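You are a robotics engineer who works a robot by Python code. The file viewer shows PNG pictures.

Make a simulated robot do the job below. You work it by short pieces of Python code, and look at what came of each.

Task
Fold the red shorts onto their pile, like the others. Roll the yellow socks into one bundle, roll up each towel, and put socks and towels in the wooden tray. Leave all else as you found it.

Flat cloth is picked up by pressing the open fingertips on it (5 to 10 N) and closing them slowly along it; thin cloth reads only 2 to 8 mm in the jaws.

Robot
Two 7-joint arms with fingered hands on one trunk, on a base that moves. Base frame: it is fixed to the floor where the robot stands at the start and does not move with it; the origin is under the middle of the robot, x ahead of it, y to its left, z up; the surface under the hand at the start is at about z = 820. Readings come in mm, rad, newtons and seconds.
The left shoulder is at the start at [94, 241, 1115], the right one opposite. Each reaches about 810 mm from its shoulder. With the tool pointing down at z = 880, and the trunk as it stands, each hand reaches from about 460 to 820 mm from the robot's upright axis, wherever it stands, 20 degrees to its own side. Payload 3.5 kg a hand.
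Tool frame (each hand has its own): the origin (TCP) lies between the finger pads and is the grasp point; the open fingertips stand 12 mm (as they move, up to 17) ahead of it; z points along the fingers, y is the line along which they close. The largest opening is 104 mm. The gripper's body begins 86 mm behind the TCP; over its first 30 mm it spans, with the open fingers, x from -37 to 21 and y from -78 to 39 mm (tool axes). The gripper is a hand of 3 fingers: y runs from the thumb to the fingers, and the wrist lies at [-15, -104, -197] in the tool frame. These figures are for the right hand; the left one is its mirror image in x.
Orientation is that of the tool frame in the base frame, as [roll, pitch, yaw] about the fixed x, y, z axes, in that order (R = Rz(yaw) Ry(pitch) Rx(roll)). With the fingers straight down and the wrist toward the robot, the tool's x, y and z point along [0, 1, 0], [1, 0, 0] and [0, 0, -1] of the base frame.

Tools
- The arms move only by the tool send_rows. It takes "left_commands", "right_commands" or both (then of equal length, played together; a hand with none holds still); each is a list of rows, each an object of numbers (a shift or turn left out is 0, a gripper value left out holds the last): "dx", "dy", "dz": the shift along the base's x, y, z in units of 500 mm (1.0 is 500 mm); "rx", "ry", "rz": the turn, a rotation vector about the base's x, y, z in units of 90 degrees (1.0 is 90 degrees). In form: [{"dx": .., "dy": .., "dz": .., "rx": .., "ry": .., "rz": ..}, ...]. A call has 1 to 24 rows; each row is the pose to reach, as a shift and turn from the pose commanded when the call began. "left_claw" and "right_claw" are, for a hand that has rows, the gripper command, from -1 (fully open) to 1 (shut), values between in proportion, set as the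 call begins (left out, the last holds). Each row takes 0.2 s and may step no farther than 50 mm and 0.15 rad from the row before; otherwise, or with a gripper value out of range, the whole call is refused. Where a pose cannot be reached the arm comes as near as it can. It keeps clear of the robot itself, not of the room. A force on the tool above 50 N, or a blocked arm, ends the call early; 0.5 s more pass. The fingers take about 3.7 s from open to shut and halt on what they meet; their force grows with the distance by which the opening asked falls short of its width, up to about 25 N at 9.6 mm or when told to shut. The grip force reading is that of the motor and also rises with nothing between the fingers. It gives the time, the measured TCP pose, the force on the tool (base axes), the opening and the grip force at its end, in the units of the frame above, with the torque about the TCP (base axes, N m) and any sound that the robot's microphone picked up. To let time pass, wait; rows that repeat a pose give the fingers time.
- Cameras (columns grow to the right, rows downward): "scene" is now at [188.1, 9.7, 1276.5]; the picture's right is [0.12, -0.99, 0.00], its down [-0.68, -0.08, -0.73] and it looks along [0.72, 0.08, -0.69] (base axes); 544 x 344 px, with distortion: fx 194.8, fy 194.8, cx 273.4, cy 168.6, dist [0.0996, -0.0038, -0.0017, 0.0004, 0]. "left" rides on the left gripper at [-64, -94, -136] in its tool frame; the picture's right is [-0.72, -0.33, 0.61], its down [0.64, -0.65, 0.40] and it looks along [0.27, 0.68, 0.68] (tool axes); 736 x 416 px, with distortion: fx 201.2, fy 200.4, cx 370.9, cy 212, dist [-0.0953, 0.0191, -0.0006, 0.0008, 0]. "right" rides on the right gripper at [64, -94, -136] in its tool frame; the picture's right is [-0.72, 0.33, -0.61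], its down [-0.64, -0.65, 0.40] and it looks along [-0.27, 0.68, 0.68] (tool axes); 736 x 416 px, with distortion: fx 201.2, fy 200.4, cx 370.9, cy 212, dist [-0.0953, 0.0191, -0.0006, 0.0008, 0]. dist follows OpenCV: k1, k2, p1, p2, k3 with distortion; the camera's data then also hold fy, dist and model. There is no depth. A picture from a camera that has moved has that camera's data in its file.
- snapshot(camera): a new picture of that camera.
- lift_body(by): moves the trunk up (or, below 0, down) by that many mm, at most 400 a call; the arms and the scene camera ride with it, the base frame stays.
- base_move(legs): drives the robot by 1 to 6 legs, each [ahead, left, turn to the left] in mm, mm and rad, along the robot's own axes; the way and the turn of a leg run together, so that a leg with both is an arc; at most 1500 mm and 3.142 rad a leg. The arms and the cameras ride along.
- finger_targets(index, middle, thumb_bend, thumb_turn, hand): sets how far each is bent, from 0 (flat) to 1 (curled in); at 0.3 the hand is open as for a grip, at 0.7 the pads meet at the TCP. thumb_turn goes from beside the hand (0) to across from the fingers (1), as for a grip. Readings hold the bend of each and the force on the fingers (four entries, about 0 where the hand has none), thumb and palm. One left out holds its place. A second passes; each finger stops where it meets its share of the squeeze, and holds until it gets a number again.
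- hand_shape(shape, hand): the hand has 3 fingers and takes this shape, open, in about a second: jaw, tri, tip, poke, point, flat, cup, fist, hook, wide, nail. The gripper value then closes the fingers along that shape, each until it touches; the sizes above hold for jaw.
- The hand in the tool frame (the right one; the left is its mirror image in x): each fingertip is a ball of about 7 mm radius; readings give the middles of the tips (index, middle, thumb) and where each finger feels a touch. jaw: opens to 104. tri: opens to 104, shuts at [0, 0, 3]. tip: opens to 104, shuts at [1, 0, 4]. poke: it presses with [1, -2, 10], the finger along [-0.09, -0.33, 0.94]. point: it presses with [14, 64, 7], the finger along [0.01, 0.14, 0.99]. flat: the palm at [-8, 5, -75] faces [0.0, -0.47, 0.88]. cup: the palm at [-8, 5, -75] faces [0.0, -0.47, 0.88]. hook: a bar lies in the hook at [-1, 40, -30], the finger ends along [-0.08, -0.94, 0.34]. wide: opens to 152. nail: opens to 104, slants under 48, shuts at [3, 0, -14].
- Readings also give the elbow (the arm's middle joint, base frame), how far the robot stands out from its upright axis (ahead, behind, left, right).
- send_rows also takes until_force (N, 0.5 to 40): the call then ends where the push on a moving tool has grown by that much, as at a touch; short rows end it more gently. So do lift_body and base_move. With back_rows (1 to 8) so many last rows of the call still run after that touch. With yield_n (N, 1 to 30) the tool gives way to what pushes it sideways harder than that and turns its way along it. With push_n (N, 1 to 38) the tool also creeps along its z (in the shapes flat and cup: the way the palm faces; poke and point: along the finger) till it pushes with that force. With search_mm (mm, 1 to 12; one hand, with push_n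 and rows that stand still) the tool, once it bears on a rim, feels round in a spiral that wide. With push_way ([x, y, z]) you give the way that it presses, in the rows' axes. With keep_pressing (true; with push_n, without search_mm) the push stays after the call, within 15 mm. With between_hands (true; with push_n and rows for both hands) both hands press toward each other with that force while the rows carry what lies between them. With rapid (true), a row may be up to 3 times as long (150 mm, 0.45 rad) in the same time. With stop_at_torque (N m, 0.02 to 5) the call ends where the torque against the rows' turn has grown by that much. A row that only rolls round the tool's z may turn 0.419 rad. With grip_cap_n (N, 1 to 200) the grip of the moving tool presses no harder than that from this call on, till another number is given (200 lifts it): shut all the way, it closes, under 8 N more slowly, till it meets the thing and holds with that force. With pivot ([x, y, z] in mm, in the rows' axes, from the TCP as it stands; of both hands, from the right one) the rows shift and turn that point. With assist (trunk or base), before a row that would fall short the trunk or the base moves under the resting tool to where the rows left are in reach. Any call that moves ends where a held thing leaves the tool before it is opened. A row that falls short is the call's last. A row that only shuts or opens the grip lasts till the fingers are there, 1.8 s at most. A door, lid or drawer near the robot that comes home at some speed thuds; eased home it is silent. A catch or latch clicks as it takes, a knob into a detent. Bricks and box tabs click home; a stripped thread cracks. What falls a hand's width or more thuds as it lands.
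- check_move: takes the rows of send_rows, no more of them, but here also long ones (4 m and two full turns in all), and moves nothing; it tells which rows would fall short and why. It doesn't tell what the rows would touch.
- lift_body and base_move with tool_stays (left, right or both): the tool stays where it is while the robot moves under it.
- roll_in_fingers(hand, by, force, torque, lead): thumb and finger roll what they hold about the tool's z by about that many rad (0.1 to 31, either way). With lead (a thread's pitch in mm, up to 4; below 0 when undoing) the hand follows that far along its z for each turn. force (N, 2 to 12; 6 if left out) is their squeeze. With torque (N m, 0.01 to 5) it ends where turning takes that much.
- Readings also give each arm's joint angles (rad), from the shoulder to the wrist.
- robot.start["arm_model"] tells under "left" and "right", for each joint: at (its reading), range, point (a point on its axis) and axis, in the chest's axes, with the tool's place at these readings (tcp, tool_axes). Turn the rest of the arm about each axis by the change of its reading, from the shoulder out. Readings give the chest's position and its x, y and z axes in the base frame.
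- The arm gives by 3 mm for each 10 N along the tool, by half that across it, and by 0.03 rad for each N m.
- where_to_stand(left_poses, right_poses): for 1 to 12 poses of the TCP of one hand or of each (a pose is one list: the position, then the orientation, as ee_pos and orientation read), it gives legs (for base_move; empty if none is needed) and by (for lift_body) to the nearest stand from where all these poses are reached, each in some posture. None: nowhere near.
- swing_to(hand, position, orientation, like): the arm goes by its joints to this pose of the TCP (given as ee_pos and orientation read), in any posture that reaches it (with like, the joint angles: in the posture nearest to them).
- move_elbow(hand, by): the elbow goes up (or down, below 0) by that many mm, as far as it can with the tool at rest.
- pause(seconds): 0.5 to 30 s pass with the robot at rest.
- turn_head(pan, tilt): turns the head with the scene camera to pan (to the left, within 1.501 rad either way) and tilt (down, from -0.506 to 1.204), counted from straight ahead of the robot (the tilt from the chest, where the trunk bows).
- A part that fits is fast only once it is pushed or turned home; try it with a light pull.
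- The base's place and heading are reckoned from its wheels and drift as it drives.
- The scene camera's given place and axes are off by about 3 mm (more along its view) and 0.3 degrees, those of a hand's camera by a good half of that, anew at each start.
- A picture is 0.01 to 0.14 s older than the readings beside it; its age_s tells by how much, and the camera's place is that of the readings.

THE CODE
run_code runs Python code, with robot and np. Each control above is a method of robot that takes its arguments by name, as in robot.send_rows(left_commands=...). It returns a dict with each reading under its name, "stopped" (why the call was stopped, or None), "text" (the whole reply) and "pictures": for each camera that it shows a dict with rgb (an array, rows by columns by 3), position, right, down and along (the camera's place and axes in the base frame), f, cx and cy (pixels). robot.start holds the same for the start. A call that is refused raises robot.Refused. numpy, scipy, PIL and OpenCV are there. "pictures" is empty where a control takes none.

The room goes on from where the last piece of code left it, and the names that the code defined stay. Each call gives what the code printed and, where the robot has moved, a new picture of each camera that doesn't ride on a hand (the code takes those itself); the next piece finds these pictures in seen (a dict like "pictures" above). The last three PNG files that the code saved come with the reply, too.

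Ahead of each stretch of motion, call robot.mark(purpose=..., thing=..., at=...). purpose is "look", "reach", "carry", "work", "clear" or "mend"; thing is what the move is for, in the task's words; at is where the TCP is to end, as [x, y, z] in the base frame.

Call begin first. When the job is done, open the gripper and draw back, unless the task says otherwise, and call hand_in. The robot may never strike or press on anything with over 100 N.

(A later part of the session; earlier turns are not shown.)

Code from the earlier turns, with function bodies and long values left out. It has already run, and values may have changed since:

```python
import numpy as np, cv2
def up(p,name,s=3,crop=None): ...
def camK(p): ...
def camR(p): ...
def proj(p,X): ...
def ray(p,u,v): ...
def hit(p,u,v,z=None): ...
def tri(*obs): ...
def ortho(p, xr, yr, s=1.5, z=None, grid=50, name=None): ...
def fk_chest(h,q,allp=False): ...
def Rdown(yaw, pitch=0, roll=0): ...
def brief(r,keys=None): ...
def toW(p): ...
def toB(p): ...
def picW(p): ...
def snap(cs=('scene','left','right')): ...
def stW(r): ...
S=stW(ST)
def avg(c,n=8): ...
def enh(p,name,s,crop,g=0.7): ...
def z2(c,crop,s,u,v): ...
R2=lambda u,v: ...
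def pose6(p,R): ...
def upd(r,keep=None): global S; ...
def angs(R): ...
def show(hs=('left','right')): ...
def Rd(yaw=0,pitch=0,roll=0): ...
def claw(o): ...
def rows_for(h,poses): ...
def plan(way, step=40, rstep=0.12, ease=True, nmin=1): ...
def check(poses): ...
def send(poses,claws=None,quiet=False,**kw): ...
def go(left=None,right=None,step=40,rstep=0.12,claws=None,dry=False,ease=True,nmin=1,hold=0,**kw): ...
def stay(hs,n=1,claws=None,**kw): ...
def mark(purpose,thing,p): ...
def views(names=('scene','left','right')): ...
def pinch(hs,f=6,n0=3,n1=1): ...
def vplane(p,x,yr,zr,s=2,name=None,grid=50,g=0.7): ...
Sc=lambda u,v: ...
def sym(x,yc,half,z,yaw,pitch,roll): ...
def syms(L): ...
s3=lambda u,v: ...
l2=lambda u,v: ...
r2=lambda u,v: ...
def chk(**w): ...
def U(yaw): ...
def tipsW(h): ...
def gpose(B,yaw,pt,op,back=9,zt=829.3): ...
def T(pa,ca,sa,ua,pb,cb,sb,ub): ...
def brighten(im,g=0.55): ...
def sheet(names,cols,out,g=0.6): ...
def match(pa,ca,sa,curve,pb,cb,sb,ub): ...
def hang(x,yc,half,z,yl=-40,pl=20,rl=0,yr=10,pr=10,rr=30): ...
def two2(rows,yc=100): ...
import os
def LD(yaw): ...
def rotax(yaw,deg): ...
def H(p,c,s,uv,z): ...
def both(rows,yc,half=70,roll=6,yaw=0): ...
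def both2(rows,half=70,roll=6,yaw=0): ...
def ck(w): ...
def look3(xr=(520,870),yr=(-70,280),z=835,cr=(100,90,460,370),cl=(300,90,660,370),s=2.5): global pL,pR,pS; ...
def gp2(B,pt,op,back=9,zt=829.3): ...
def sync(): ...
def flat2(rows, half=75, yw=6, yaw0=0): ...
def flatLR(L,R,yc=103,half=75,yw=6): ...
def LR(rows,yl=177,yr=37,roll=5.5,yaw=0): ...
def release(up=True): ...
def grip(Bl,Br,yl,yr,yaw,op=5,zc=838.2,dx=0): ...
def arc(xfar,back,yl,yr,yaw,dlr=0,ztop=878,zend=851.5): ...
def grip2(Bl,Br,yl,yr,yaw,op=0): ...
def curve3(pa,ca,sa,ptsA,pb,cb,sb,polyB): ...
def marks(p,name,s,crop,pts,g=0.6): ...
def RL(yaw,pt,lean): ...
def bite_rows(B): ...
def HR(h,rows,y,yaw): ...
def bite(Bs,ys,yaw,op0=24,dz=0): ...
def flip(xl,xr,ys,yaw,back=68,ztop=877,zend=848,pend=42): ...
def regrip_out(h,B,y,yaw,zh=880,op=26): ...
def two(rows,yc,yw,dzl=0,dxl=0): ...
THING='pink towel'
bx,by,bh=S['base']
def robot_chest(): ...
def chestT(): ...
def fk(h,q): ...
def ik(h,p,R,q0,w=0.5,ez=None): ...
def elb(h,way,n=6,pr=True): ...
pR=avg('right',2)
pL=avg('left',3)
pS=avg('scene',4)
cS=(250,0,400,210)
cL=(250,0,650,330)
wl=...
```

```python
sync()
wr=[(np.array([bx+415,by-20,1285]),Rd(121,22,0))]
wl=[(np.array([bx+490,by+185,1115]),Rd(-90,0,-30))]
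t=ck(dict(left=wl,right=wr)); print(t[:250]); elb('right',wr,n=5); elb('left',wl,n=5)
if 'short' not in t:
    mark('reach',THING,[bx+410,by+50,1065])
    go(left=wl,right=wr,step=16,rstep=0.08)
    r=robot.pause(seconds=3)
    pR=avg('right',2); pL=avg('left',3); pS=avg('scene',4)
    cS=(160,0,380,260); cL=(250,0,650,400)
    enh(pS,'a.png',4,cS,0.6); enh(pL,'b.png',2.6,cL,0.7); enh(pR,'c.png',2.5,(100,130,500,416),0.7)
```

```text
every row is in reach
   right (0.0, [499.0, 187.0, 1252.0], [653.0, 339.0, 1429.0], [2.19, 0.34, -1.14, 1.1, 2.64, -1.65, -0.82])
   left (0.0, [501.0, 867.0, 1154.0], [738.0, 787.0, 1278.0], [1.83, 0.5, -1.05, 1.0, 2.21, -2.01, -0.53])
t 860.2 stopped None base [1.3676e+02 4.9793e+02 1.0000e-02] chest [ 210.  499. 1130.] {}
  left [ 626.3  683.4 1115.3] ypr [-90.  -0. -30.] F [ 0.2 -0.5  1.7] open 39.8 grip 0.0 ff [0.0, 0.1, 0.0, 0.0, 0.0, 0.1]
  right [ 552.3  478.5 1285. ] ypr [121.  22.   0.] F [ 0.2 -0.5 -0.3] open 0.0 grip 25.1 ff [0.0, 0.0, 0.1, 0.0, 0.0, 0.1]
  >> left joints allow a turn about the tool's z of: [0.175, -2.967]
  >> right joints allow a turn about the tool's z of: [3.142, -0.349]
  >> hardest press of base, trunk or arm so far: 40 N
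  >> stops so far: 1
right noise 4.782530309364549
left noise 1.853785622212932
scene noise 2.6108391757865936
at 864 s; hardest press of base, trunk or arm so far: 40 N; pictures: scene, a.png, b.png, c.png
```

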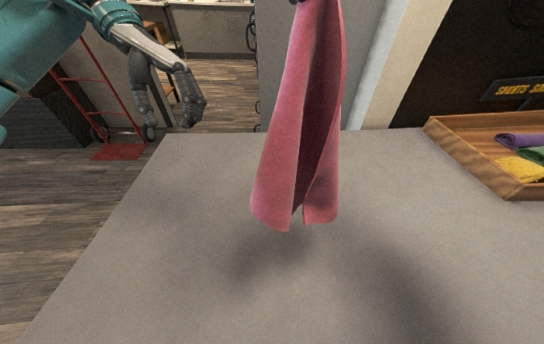

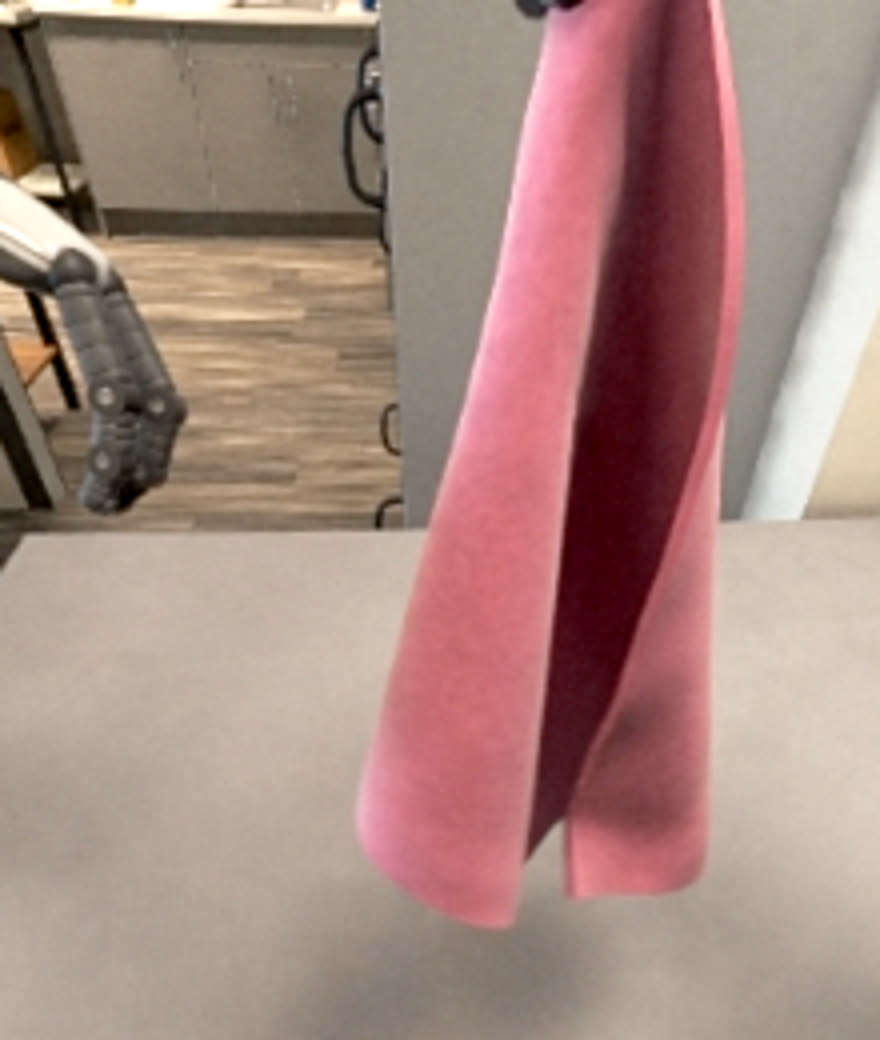

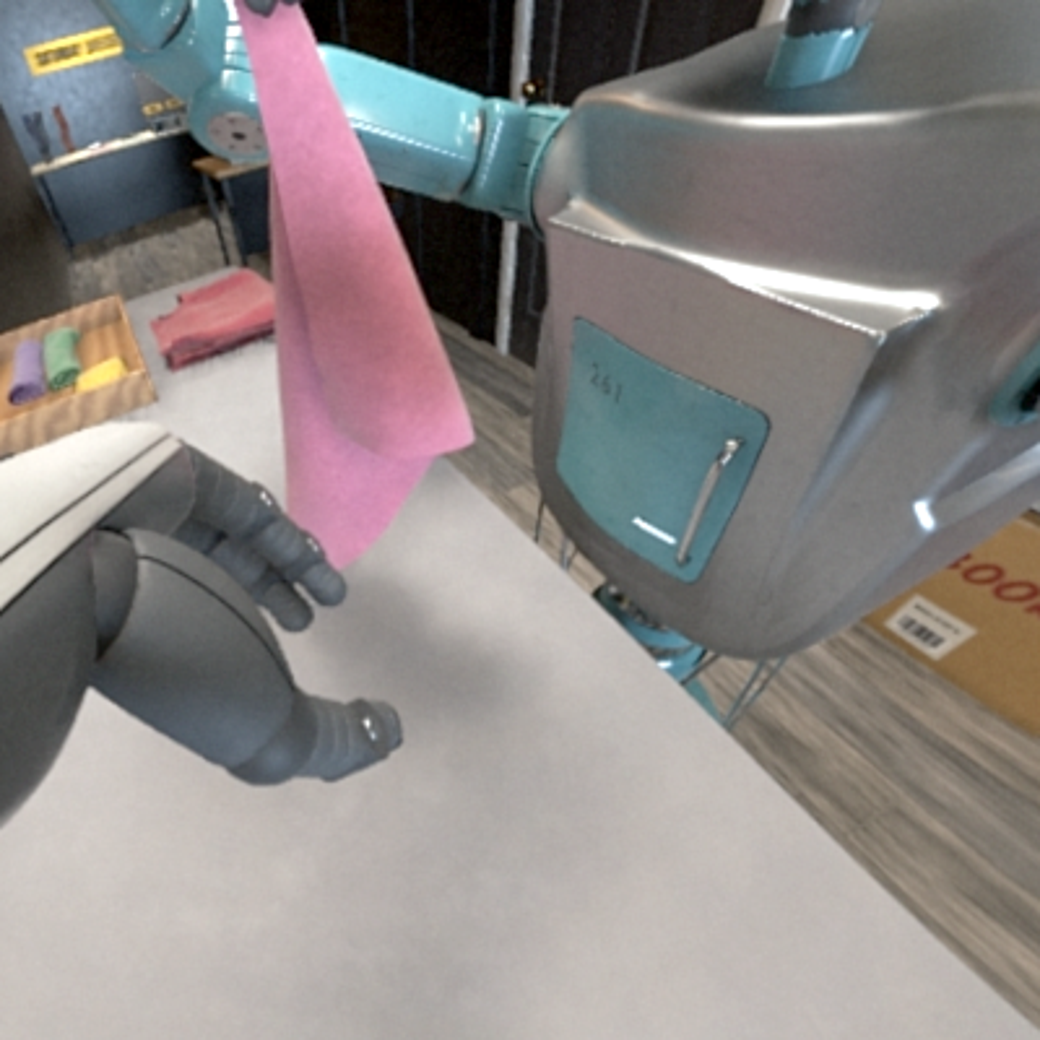

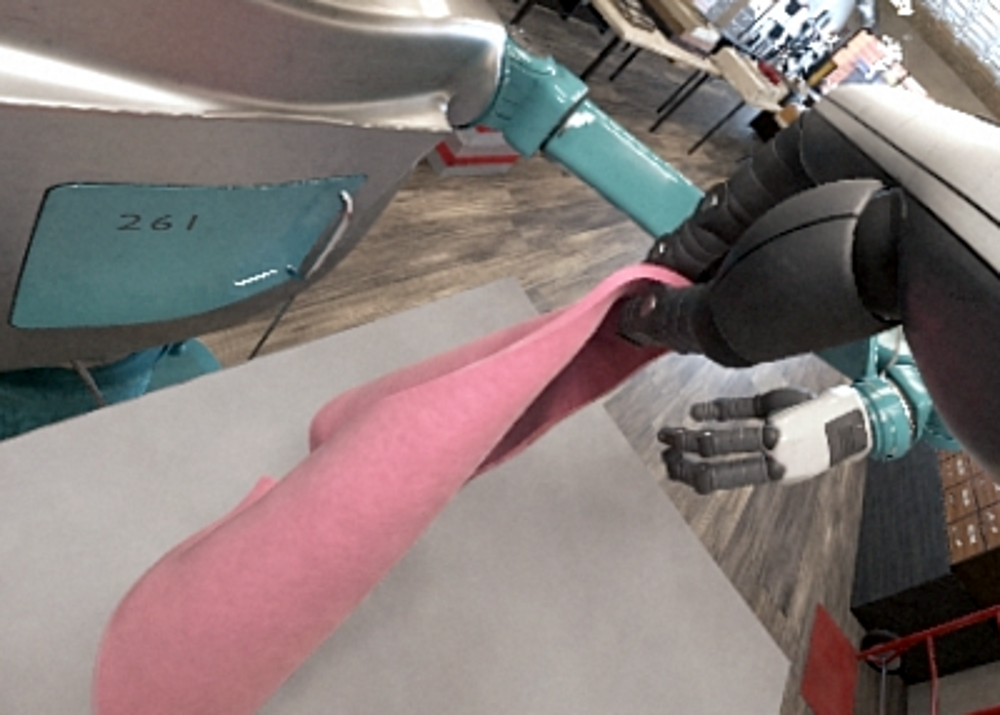

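```python
pL=avg('left',10); pR=avg('right',6)
cL=(325,40,445,230)
im=pL['rgb'][cL[1]:cL[3],cL[0]:cL[2]].astype(float)
import cv2
g=im.sum(2); m=(im[...,0]>im[...,1]*1.15)
lo,hi=np.percentile(g[m],[2,99]); gg=np.clip((g-lo)/(hi-lo),0,1)
cv2.imwrite('a.png',cv2.resize((gg*255).astype(np.uint8),None,fx=6,fy=6,interpolation=cv2.INTER_CUBIC))
enh(pL,'b.png',6,cL,1.3); sheet(['a.png','b.png'],2,'o2.png',g=1); os.remove('a.png'); os.remove('b.png')
cR=(200,220,400,350); enh(pR,'c.png',6,cR,0.6)
print(pL['position'],pR['position'])
```

```text
left noise 13.983861134336678
right noise 3.6292807622630994
[ 638.658063    776.67048905 1265.2       ] [ 567.90647696  327.34355566 1375.1       ]
at 866 s; hardest press of base, trunk or arm so far: 40 N; pictures: o2.png, c.png
```

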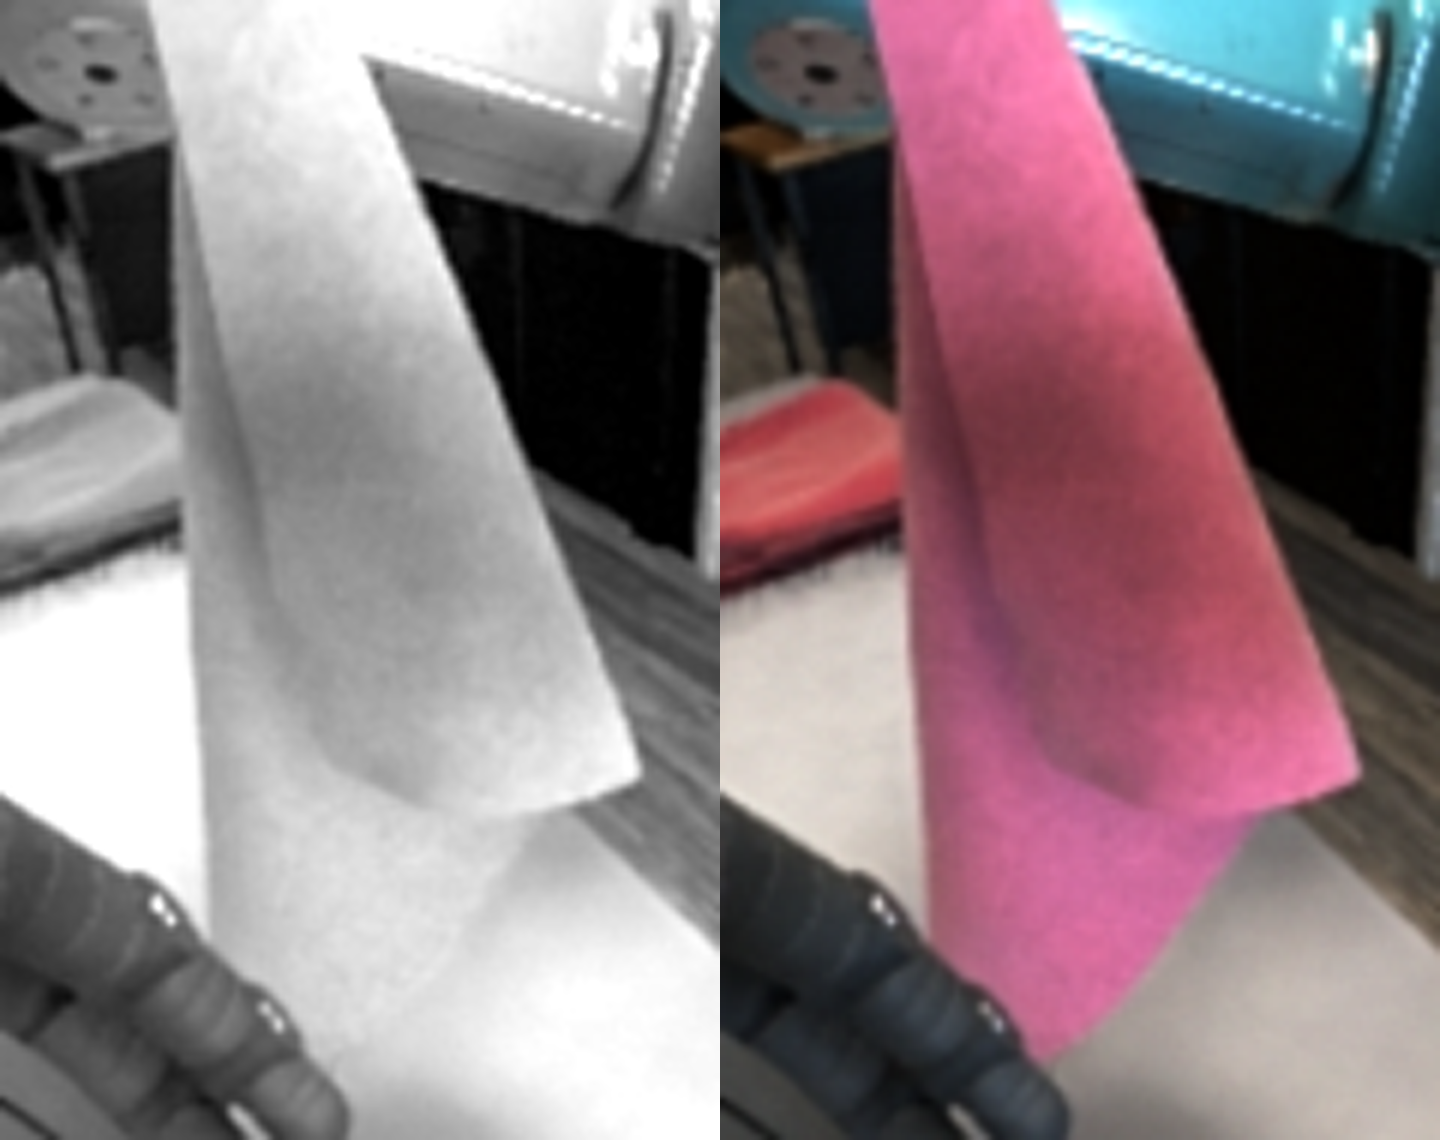

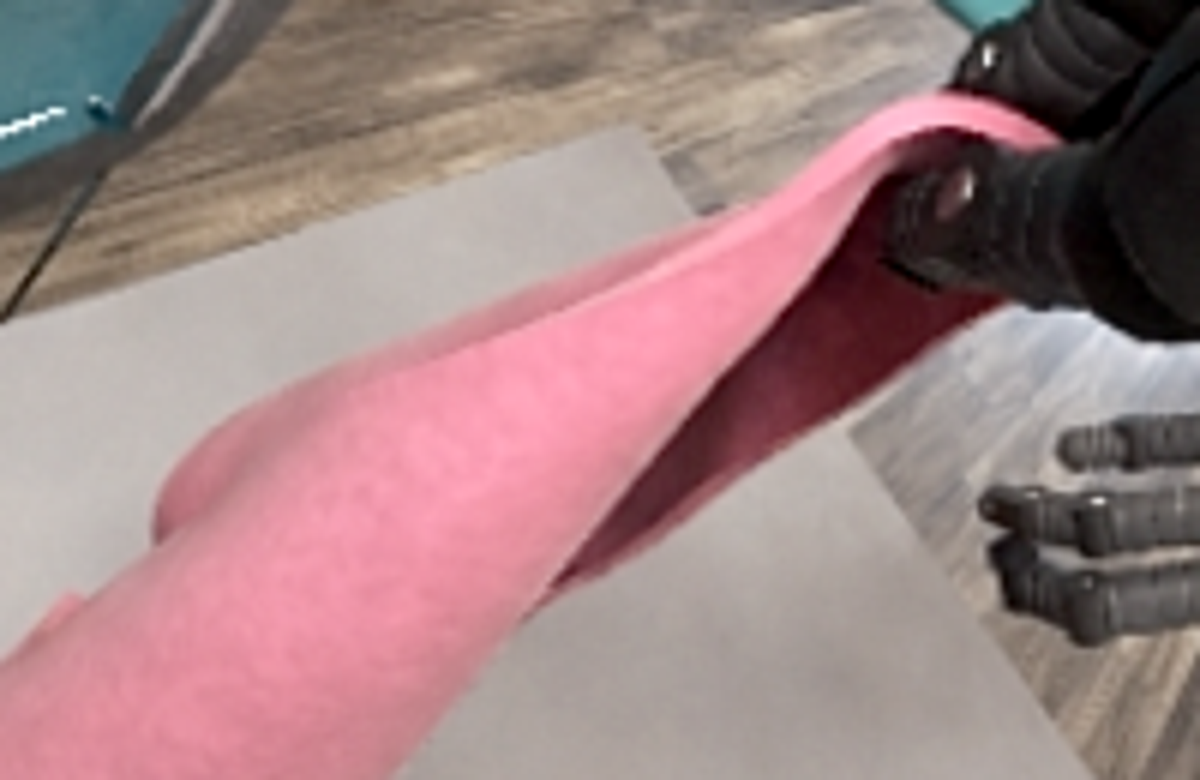

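```python
def rayz(p,c,s,uv): return ray(p,c[0]+(uv[0]+.5)/s-.5,c[1]+(uv[1]+.5)/s-.5)
d=rayz(pL,cL,6,(330,765)); g_=S['right_p']
for t in range(330,440,15):
    X=pL['position']+t*d; print(t,X.round(),np.linalg.norm(X-g_).round())
print('hem'); curve3(pL,cL,6,[(185,130),(215,280),(240,400),(260,480),(275,610)],pR,cR,6,[(1000,305),(860,400),(740,480),(640,555),(560,595),(520,625),(440,680)])
pS=avg('scene',4); cS=(160,0,380,260)
print('lower'); curve3(pL,cL,6,[(640,775),(560,803),(470,815),(410,800)],pS,cS,4,[(515,925),(450,915),(400,885),(365,850),(358,820),(362,780),(380,740),(420,700),(470,680)])
```

```text
330 [ 566.  514. 1079.] 210.0
345 [ 563.  502. 1070.] 216.0
360 [ 559.  490. 1062.] 224.0
375 [ 556.  478. 1053.] 232.0
390 [ 553.  467. 1045.] 240.0
405 [ 550.  455. 1036.] 250.0
420 [ 546.  443. 1028.] 260.0
435 [ 543.  431. 1019.] 270.0
hem
(185, 130) [816. 429.] (array([ 565.8,  489.1, 1223.5]), [0.0, 0.0])
(215, 280) [713. 500.] (array([ 565.4,  488.4, 1194.1]), [0.0, 0.0])
(240, 400) [647. 550.] (array([ 565.7,  491. , 1168.4]), [0.0, 0.0])
(260, 480) [570. 590.] (array([ 563.5,  487.2, 1147.2]), [0.0, 0.0])
(275, 610) [443. 678.] (array([ 563.6,  478.6, 1108.1]), [0.3, 0.3])
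scene noise 2.4415701236890106
lower
(640, 775) [402. 886.] (array([ 475.4,  521.7, 1044.3]), [0.0, 0.0])
(560, 803) [510. 924.] (array([ 480.7,  482.1, 1010.5]), [0.1, 0.1])
(470, 815) [386. 734.] (array([ 534.2,  531.3, 1059.9]), [0.1, 0.1])
(410, 800) [415. 705.] (array([ 547. ,  520.4, 1063.3]), [0.0, 0.0])
at 866 s; hardest press of base, trunk or arm so far: 40 N; pictures: none, as the robot has not moved
```

```python
pR=avg('right',4); pS=avg('scene',6)
cS=(240,0,360,240); cR=(120,215,400,416)
enh(pS,'a.png',4.5,cS,0.6); enh(pR,'b.png',5,cR,0.9)
```

```text
right noise 11.600984401128763
scene noise 2.4486166923164614
at 866 s; hardest press of base, trunk or arm so far: 40 N; pictures: a.png, b.png
```

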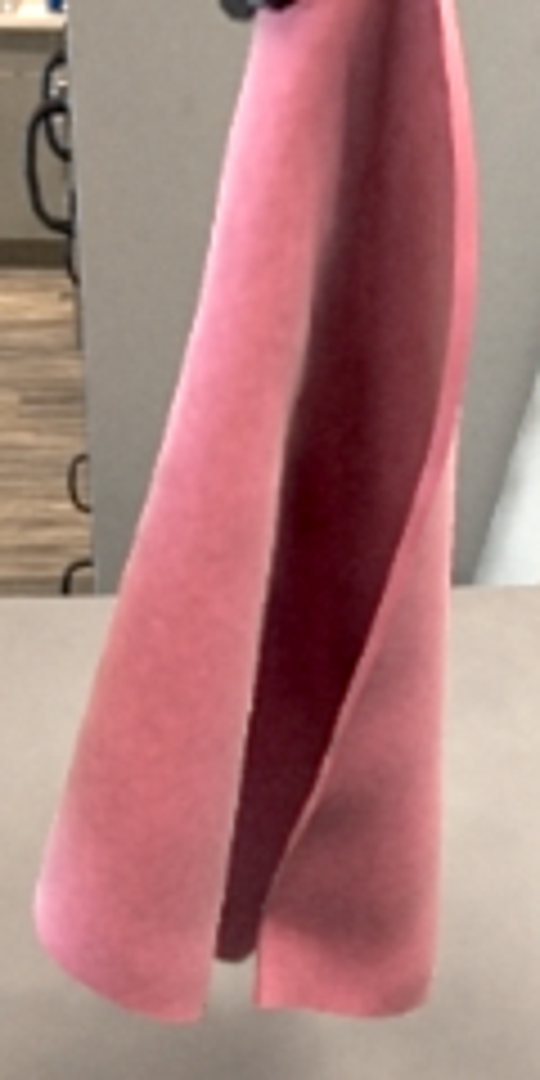

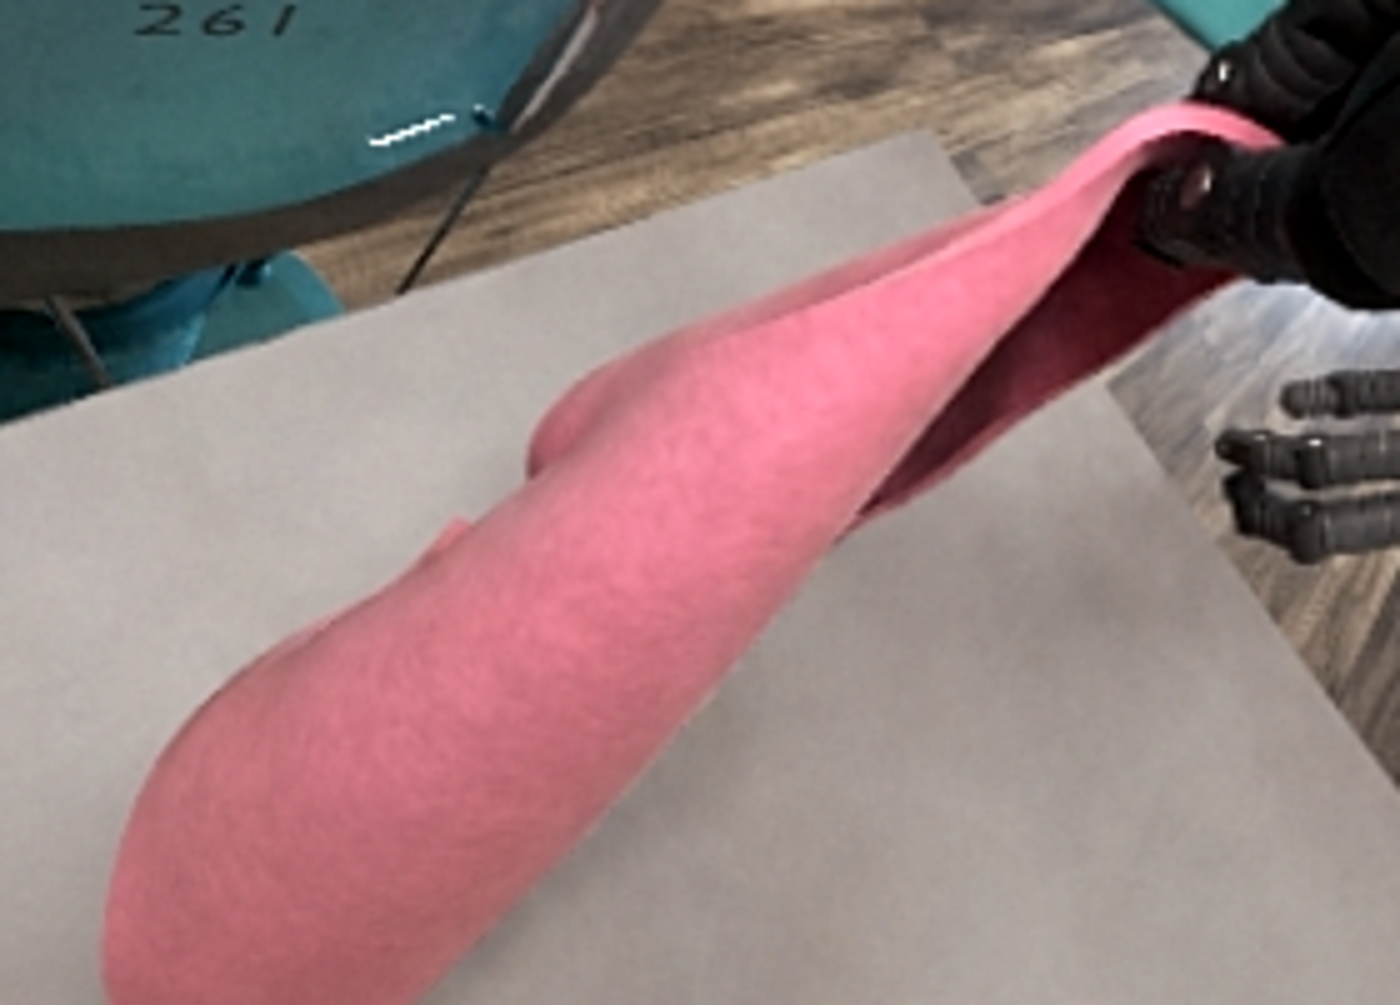

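```python
import inspect
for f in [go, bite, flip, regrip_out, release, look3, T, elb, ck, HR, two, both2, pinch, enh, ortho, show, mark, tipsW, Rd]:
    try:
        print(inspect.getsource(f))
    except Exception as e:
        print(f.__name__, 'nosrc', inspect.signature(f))
show()
pS=avg('scene',4); pR=avg('right',4); pL=avg('left',4)
enh(pS,'a.png',2.5); enh(pR,'b.png',2); enh(pL,'c.png',2)
```

```text
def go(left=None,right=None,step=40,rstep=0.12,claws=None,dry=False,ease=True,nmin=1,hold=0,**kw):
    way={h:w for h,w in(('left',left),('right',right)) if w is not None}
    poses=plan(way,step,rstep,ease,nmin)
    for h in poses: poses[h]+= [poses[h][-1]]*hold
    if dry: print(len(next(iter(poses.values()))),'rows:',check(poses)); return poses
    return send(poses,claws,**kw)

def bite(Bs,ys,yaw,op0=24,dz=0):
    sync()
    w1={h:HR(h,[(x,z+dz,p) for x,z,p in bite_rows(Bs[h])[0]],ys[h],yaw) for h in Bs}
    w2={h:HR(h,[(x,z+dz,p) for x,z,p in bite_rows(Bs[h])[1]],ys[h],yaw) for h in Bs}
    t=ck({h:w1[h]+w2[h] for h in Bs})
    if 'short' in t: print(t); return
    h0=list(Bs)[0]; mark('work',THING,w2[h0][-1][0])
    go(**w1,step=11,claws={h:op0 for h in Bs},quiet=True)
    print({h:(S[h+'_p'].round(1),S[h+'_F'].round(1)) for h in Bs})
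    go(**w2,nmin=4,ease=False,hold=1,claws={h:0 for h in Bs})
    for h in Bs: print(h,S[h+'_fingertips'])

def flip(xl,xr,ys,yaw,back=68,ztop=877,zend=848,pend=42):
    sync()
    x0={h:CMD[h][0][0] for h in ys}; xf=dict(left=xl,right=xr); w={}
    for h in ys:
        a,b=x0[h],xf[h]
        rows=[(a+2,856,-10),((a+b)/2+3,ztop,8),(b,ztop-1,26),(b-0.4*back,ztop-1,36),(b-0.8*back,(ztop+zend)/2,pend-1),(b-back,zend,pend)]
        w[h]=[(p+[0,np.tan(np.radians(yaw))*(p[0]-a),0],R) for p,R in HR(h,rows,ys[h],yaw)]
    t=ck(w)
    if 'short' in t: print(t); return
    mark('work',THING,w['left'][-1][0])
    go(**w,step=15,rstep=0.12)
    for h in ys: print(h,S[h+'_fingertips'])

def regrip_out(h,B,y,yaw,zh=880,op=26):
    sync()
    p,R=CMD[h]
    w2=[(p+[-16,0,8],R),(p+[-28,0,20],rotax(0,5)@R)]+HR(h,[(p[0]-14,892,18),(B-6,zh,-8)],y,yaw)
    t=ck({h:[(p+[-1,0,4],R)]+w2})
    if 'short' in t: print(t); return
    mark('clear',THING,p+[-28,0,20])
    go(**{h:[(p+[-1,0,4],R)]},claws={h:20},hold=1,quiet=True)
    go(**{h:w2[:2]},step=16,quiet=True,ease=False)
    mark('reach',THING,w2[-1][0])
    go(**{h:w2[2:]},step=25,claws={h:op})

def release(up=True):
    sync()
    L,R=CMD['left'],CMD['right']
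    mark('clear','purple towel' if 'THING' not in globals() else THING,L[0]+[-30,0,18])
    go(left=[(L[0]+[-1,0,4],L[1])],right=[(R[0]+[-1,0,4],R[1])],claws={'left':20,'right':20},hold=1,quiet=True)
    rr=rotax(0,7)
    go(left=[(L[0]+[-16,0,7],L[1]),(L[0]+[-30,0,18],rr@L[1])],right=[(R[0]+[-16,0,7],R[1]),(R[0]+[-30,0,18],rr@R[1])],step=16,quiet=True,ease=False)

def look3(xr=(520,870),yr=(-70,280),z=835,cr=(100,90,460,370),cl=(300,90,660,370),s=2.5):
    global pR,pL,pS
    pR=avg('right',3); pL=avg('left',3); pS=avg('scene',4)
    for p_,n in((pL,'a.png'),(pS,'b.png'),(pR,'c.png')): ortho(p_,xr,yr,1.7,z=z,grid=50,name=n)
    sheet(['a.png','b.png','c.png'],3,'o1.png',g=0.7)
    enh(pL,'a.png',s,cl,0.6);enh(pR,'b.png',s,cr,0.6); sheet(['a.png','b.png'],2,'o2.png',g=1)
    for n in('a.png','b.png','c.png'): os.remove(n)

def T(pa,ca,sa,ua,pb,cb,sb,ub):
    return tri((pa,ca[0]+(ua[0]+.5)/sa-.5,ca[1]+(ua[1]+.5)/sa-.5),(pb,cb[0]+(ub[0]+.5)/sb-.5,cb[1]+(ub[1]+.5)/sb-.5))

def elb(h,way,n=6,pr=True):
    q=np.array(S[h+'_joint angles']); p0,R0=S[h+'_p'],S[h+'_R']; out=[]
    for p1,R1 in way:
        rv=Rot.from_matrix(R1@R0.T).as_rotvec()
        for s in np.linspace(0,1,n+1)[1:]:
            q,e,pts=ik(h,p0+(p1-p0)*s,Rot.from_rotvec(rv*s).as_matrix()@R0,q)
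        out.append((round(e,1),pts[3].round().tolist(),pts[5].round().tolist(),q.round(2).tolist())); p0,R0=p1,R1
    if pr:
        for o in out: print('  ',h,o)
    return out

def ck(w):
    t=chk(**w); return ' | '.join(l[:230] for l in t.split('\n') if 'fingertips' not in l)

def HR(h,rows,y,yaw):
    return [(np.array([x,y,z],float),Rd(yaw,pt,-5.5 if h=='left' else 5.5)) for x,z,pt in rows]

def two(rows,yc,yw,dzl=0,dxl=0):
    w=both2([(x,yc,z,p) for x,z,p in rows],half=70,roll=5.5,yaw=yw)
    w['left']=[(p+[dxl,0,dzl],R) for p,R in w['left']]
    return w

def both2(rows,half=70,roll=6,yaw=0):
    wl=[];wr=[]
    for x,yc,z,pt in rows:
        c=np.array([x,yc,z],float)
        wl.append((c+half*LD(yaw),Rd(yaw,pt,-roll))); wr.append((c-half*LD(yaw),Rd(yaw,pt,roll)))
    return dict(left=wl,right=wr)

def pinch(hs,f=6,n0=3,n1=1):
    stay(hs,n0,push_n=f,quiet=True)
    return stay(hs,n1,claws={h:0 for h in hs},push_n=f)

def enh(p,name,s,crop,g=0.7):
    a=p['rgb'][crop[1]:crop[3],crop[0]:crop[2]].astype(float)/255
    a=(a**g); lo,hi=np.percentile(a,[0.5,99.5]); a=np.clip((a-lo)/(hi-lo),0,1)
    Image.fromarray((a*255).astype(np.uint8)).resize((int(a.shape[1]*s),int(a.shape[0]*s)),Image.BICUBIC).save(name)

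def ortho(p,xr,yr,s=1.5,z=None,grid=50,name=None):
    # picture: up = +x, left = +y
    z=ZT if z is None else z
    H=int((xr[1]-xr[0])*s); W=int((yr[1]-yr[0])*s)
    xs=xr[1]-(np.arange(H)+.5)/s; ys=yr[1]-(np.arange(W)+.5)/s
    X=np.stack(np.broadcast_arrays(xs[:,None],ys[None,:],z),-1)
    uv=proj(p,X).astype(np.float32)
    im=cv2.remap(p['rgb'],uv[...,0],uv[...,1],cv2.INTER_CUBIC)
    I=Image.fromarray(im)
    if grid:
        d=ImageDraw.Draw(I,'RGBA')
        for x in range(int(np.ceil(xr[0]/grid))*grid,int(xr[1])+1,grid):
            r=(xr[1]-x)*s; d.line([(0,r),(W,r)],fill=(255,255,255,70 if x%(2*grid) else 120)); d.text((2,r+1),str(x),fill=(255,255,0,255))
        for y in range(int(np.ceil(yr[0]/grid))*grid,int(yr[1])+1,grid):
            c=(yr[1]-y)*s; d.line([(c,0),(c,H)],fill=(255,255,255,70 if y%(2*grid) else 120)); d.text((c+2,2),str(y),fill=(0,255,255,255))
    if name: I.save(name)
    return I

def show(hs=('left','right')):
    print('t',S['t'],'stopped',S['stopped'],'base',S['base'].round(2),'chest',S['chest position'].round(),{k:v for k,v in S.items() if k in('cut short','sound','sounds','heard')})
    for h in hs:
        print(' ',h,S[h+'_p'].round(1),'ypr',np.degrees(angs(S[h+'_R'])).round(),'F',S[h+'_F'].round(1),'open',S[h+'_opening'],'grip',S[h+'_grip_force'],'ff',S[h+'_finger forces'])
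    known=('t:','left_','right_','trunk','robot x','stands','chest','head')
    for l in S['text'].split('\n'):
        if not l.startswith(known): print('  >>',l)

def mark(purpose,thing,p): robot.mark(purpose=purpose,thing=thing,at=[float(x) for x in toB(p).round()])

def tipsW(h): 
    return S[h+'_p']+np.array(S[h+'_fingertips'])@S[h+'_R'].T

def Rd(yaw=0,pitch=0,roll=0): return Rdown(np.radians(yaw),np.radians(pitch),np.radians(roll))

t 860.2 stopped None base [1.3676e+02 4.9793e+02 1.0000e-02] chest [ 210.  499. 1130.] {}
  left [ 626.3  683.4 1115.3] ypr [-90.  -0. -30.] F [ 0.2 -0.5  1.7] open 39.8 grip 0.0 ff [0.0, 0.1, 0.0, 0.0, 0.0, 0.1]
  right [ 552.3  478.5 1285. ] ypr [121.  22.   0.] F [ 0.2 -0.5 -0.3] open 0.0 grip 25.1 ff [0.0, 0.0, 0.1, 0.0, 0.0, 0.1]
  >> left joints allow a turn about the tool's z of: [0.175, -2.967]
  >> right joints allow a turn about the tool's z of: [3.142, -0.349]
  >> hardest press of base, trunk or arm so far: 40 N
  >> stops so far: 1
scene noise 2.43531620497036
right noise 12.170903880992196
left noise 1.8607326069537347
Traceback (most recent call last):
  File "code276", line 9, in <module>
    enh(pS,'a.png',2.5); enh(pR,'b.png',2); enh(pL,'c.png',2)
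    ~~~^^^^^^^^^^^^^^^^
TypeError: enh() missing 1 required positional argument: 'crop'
at 866 s; hardest press of base, trunk or arm so far: 40 N; pictures: none, as the robot has not moved
```

```python
enh(pS,'a.png',2.5,(0,0,544,344)); enh(pR,'b.png',2,(0,0,736,416)); enh(pL,'c.png',2,(0,0,736,416))
```

```text
at 866 s; hardest press of base, trunk or arm so far: 40 N; pictures: a.png, b.png, c.png
```

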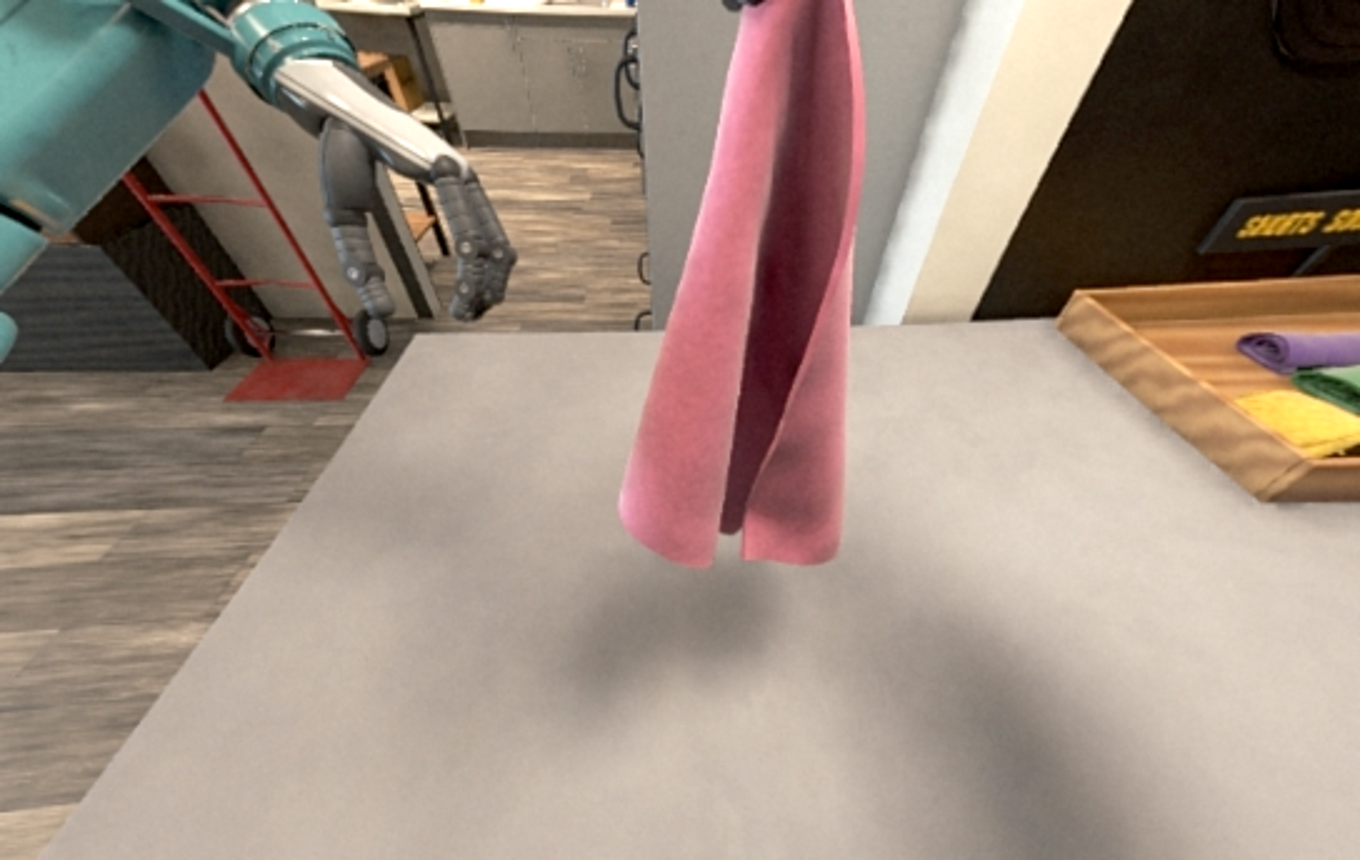

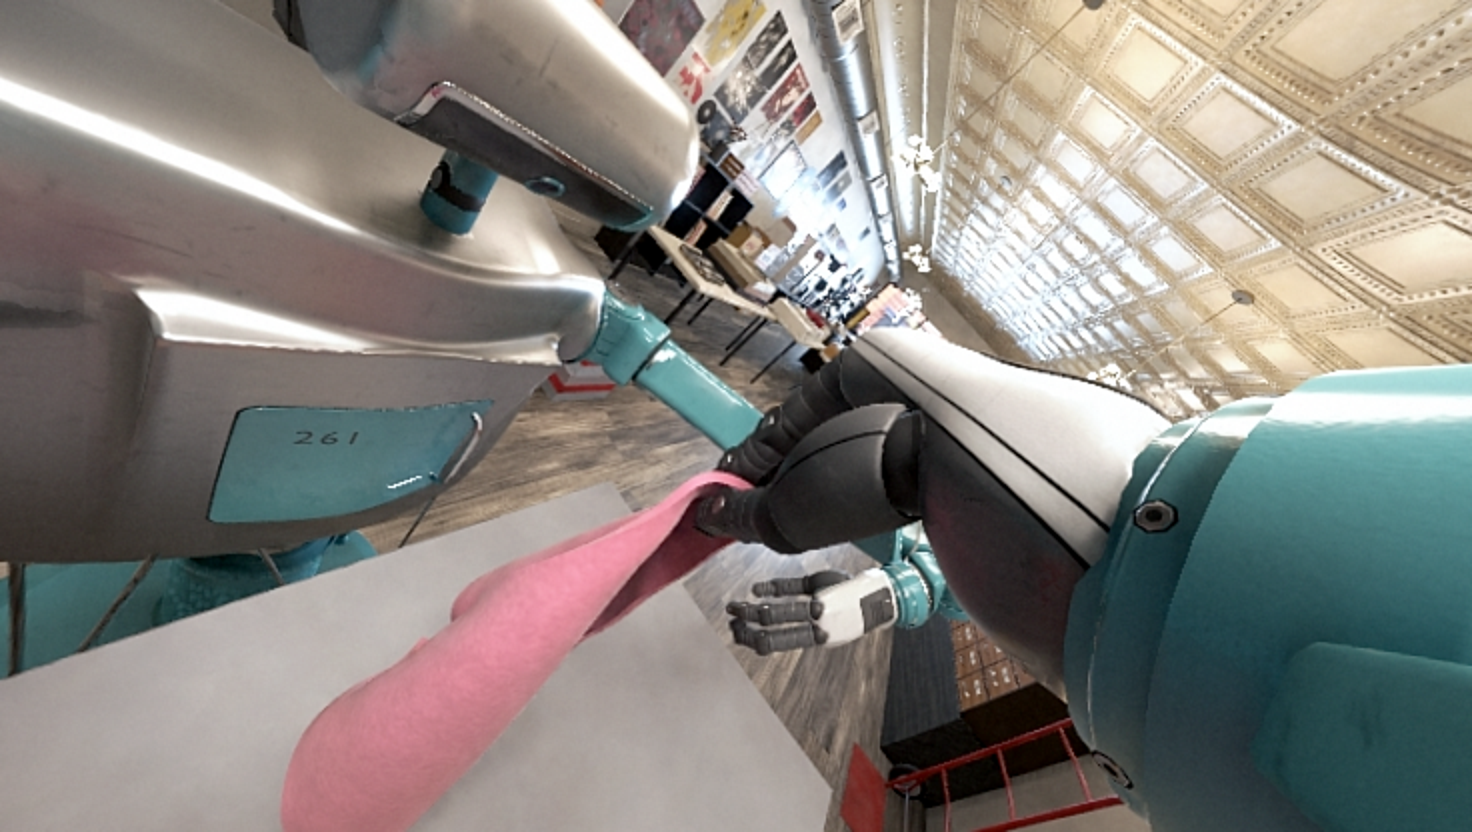

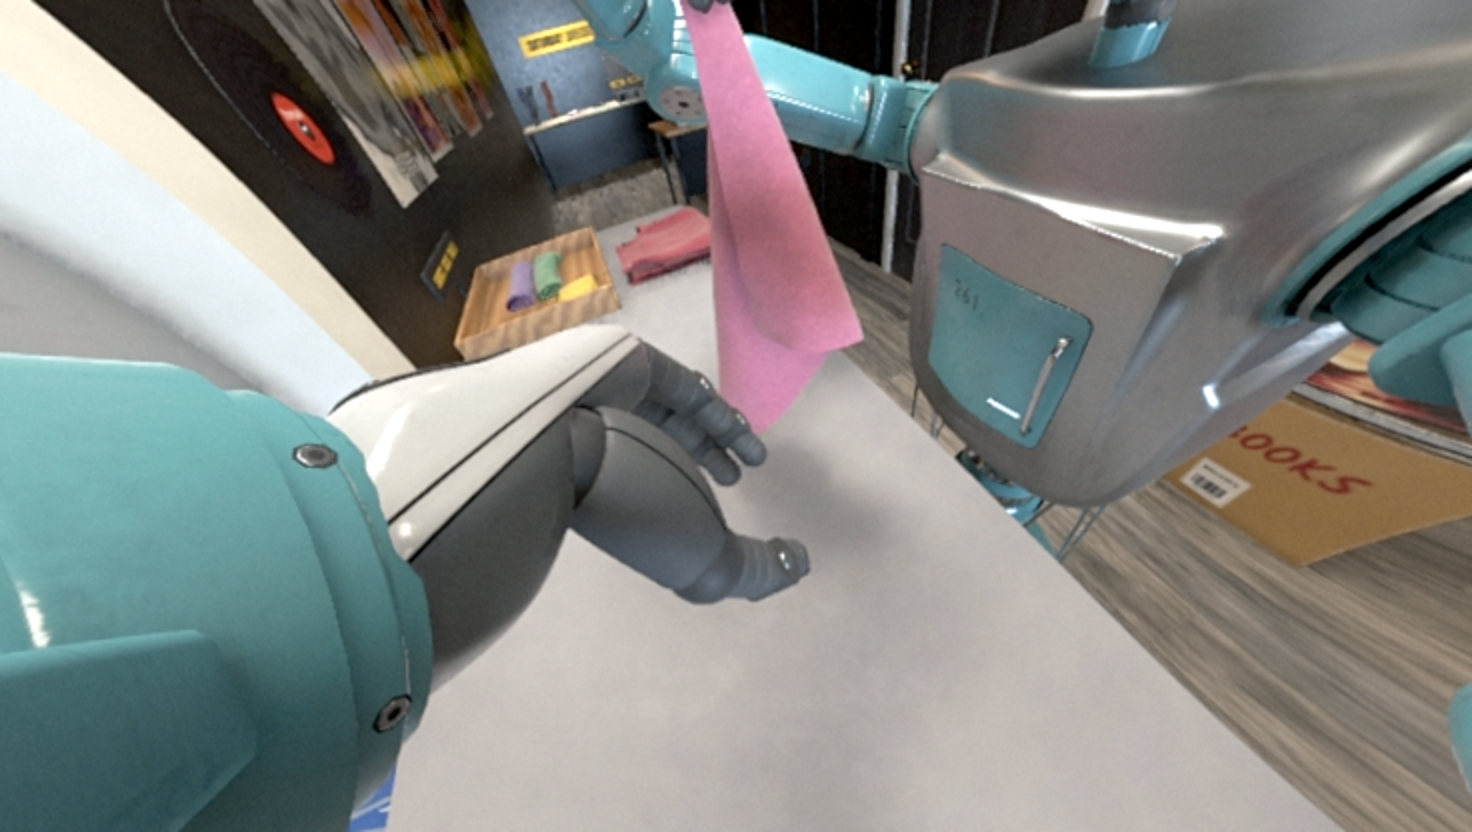

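```python
cS=(240,0,360,240); cR=(120,215,400,416); cL=(320,0,460,230)
enh(pS,'a.png',4.5,cS); enh(pR,'b.png',5,cR); enh(pL,'c.png',4.5,cL)
print(S['right_joint angles'],S['left_joint angles'])
```

```text
[2.115, 0.311, -1.0, 1.107, 2.525, -1.684, -0.757] [1.827, 0.501, -1.051, 1.002, 2.203, -2.005, -0.538]
at 866 s; hardest press of base, trunk or arm so far: 40 N; pictures: a.png, b.png, c.png
```

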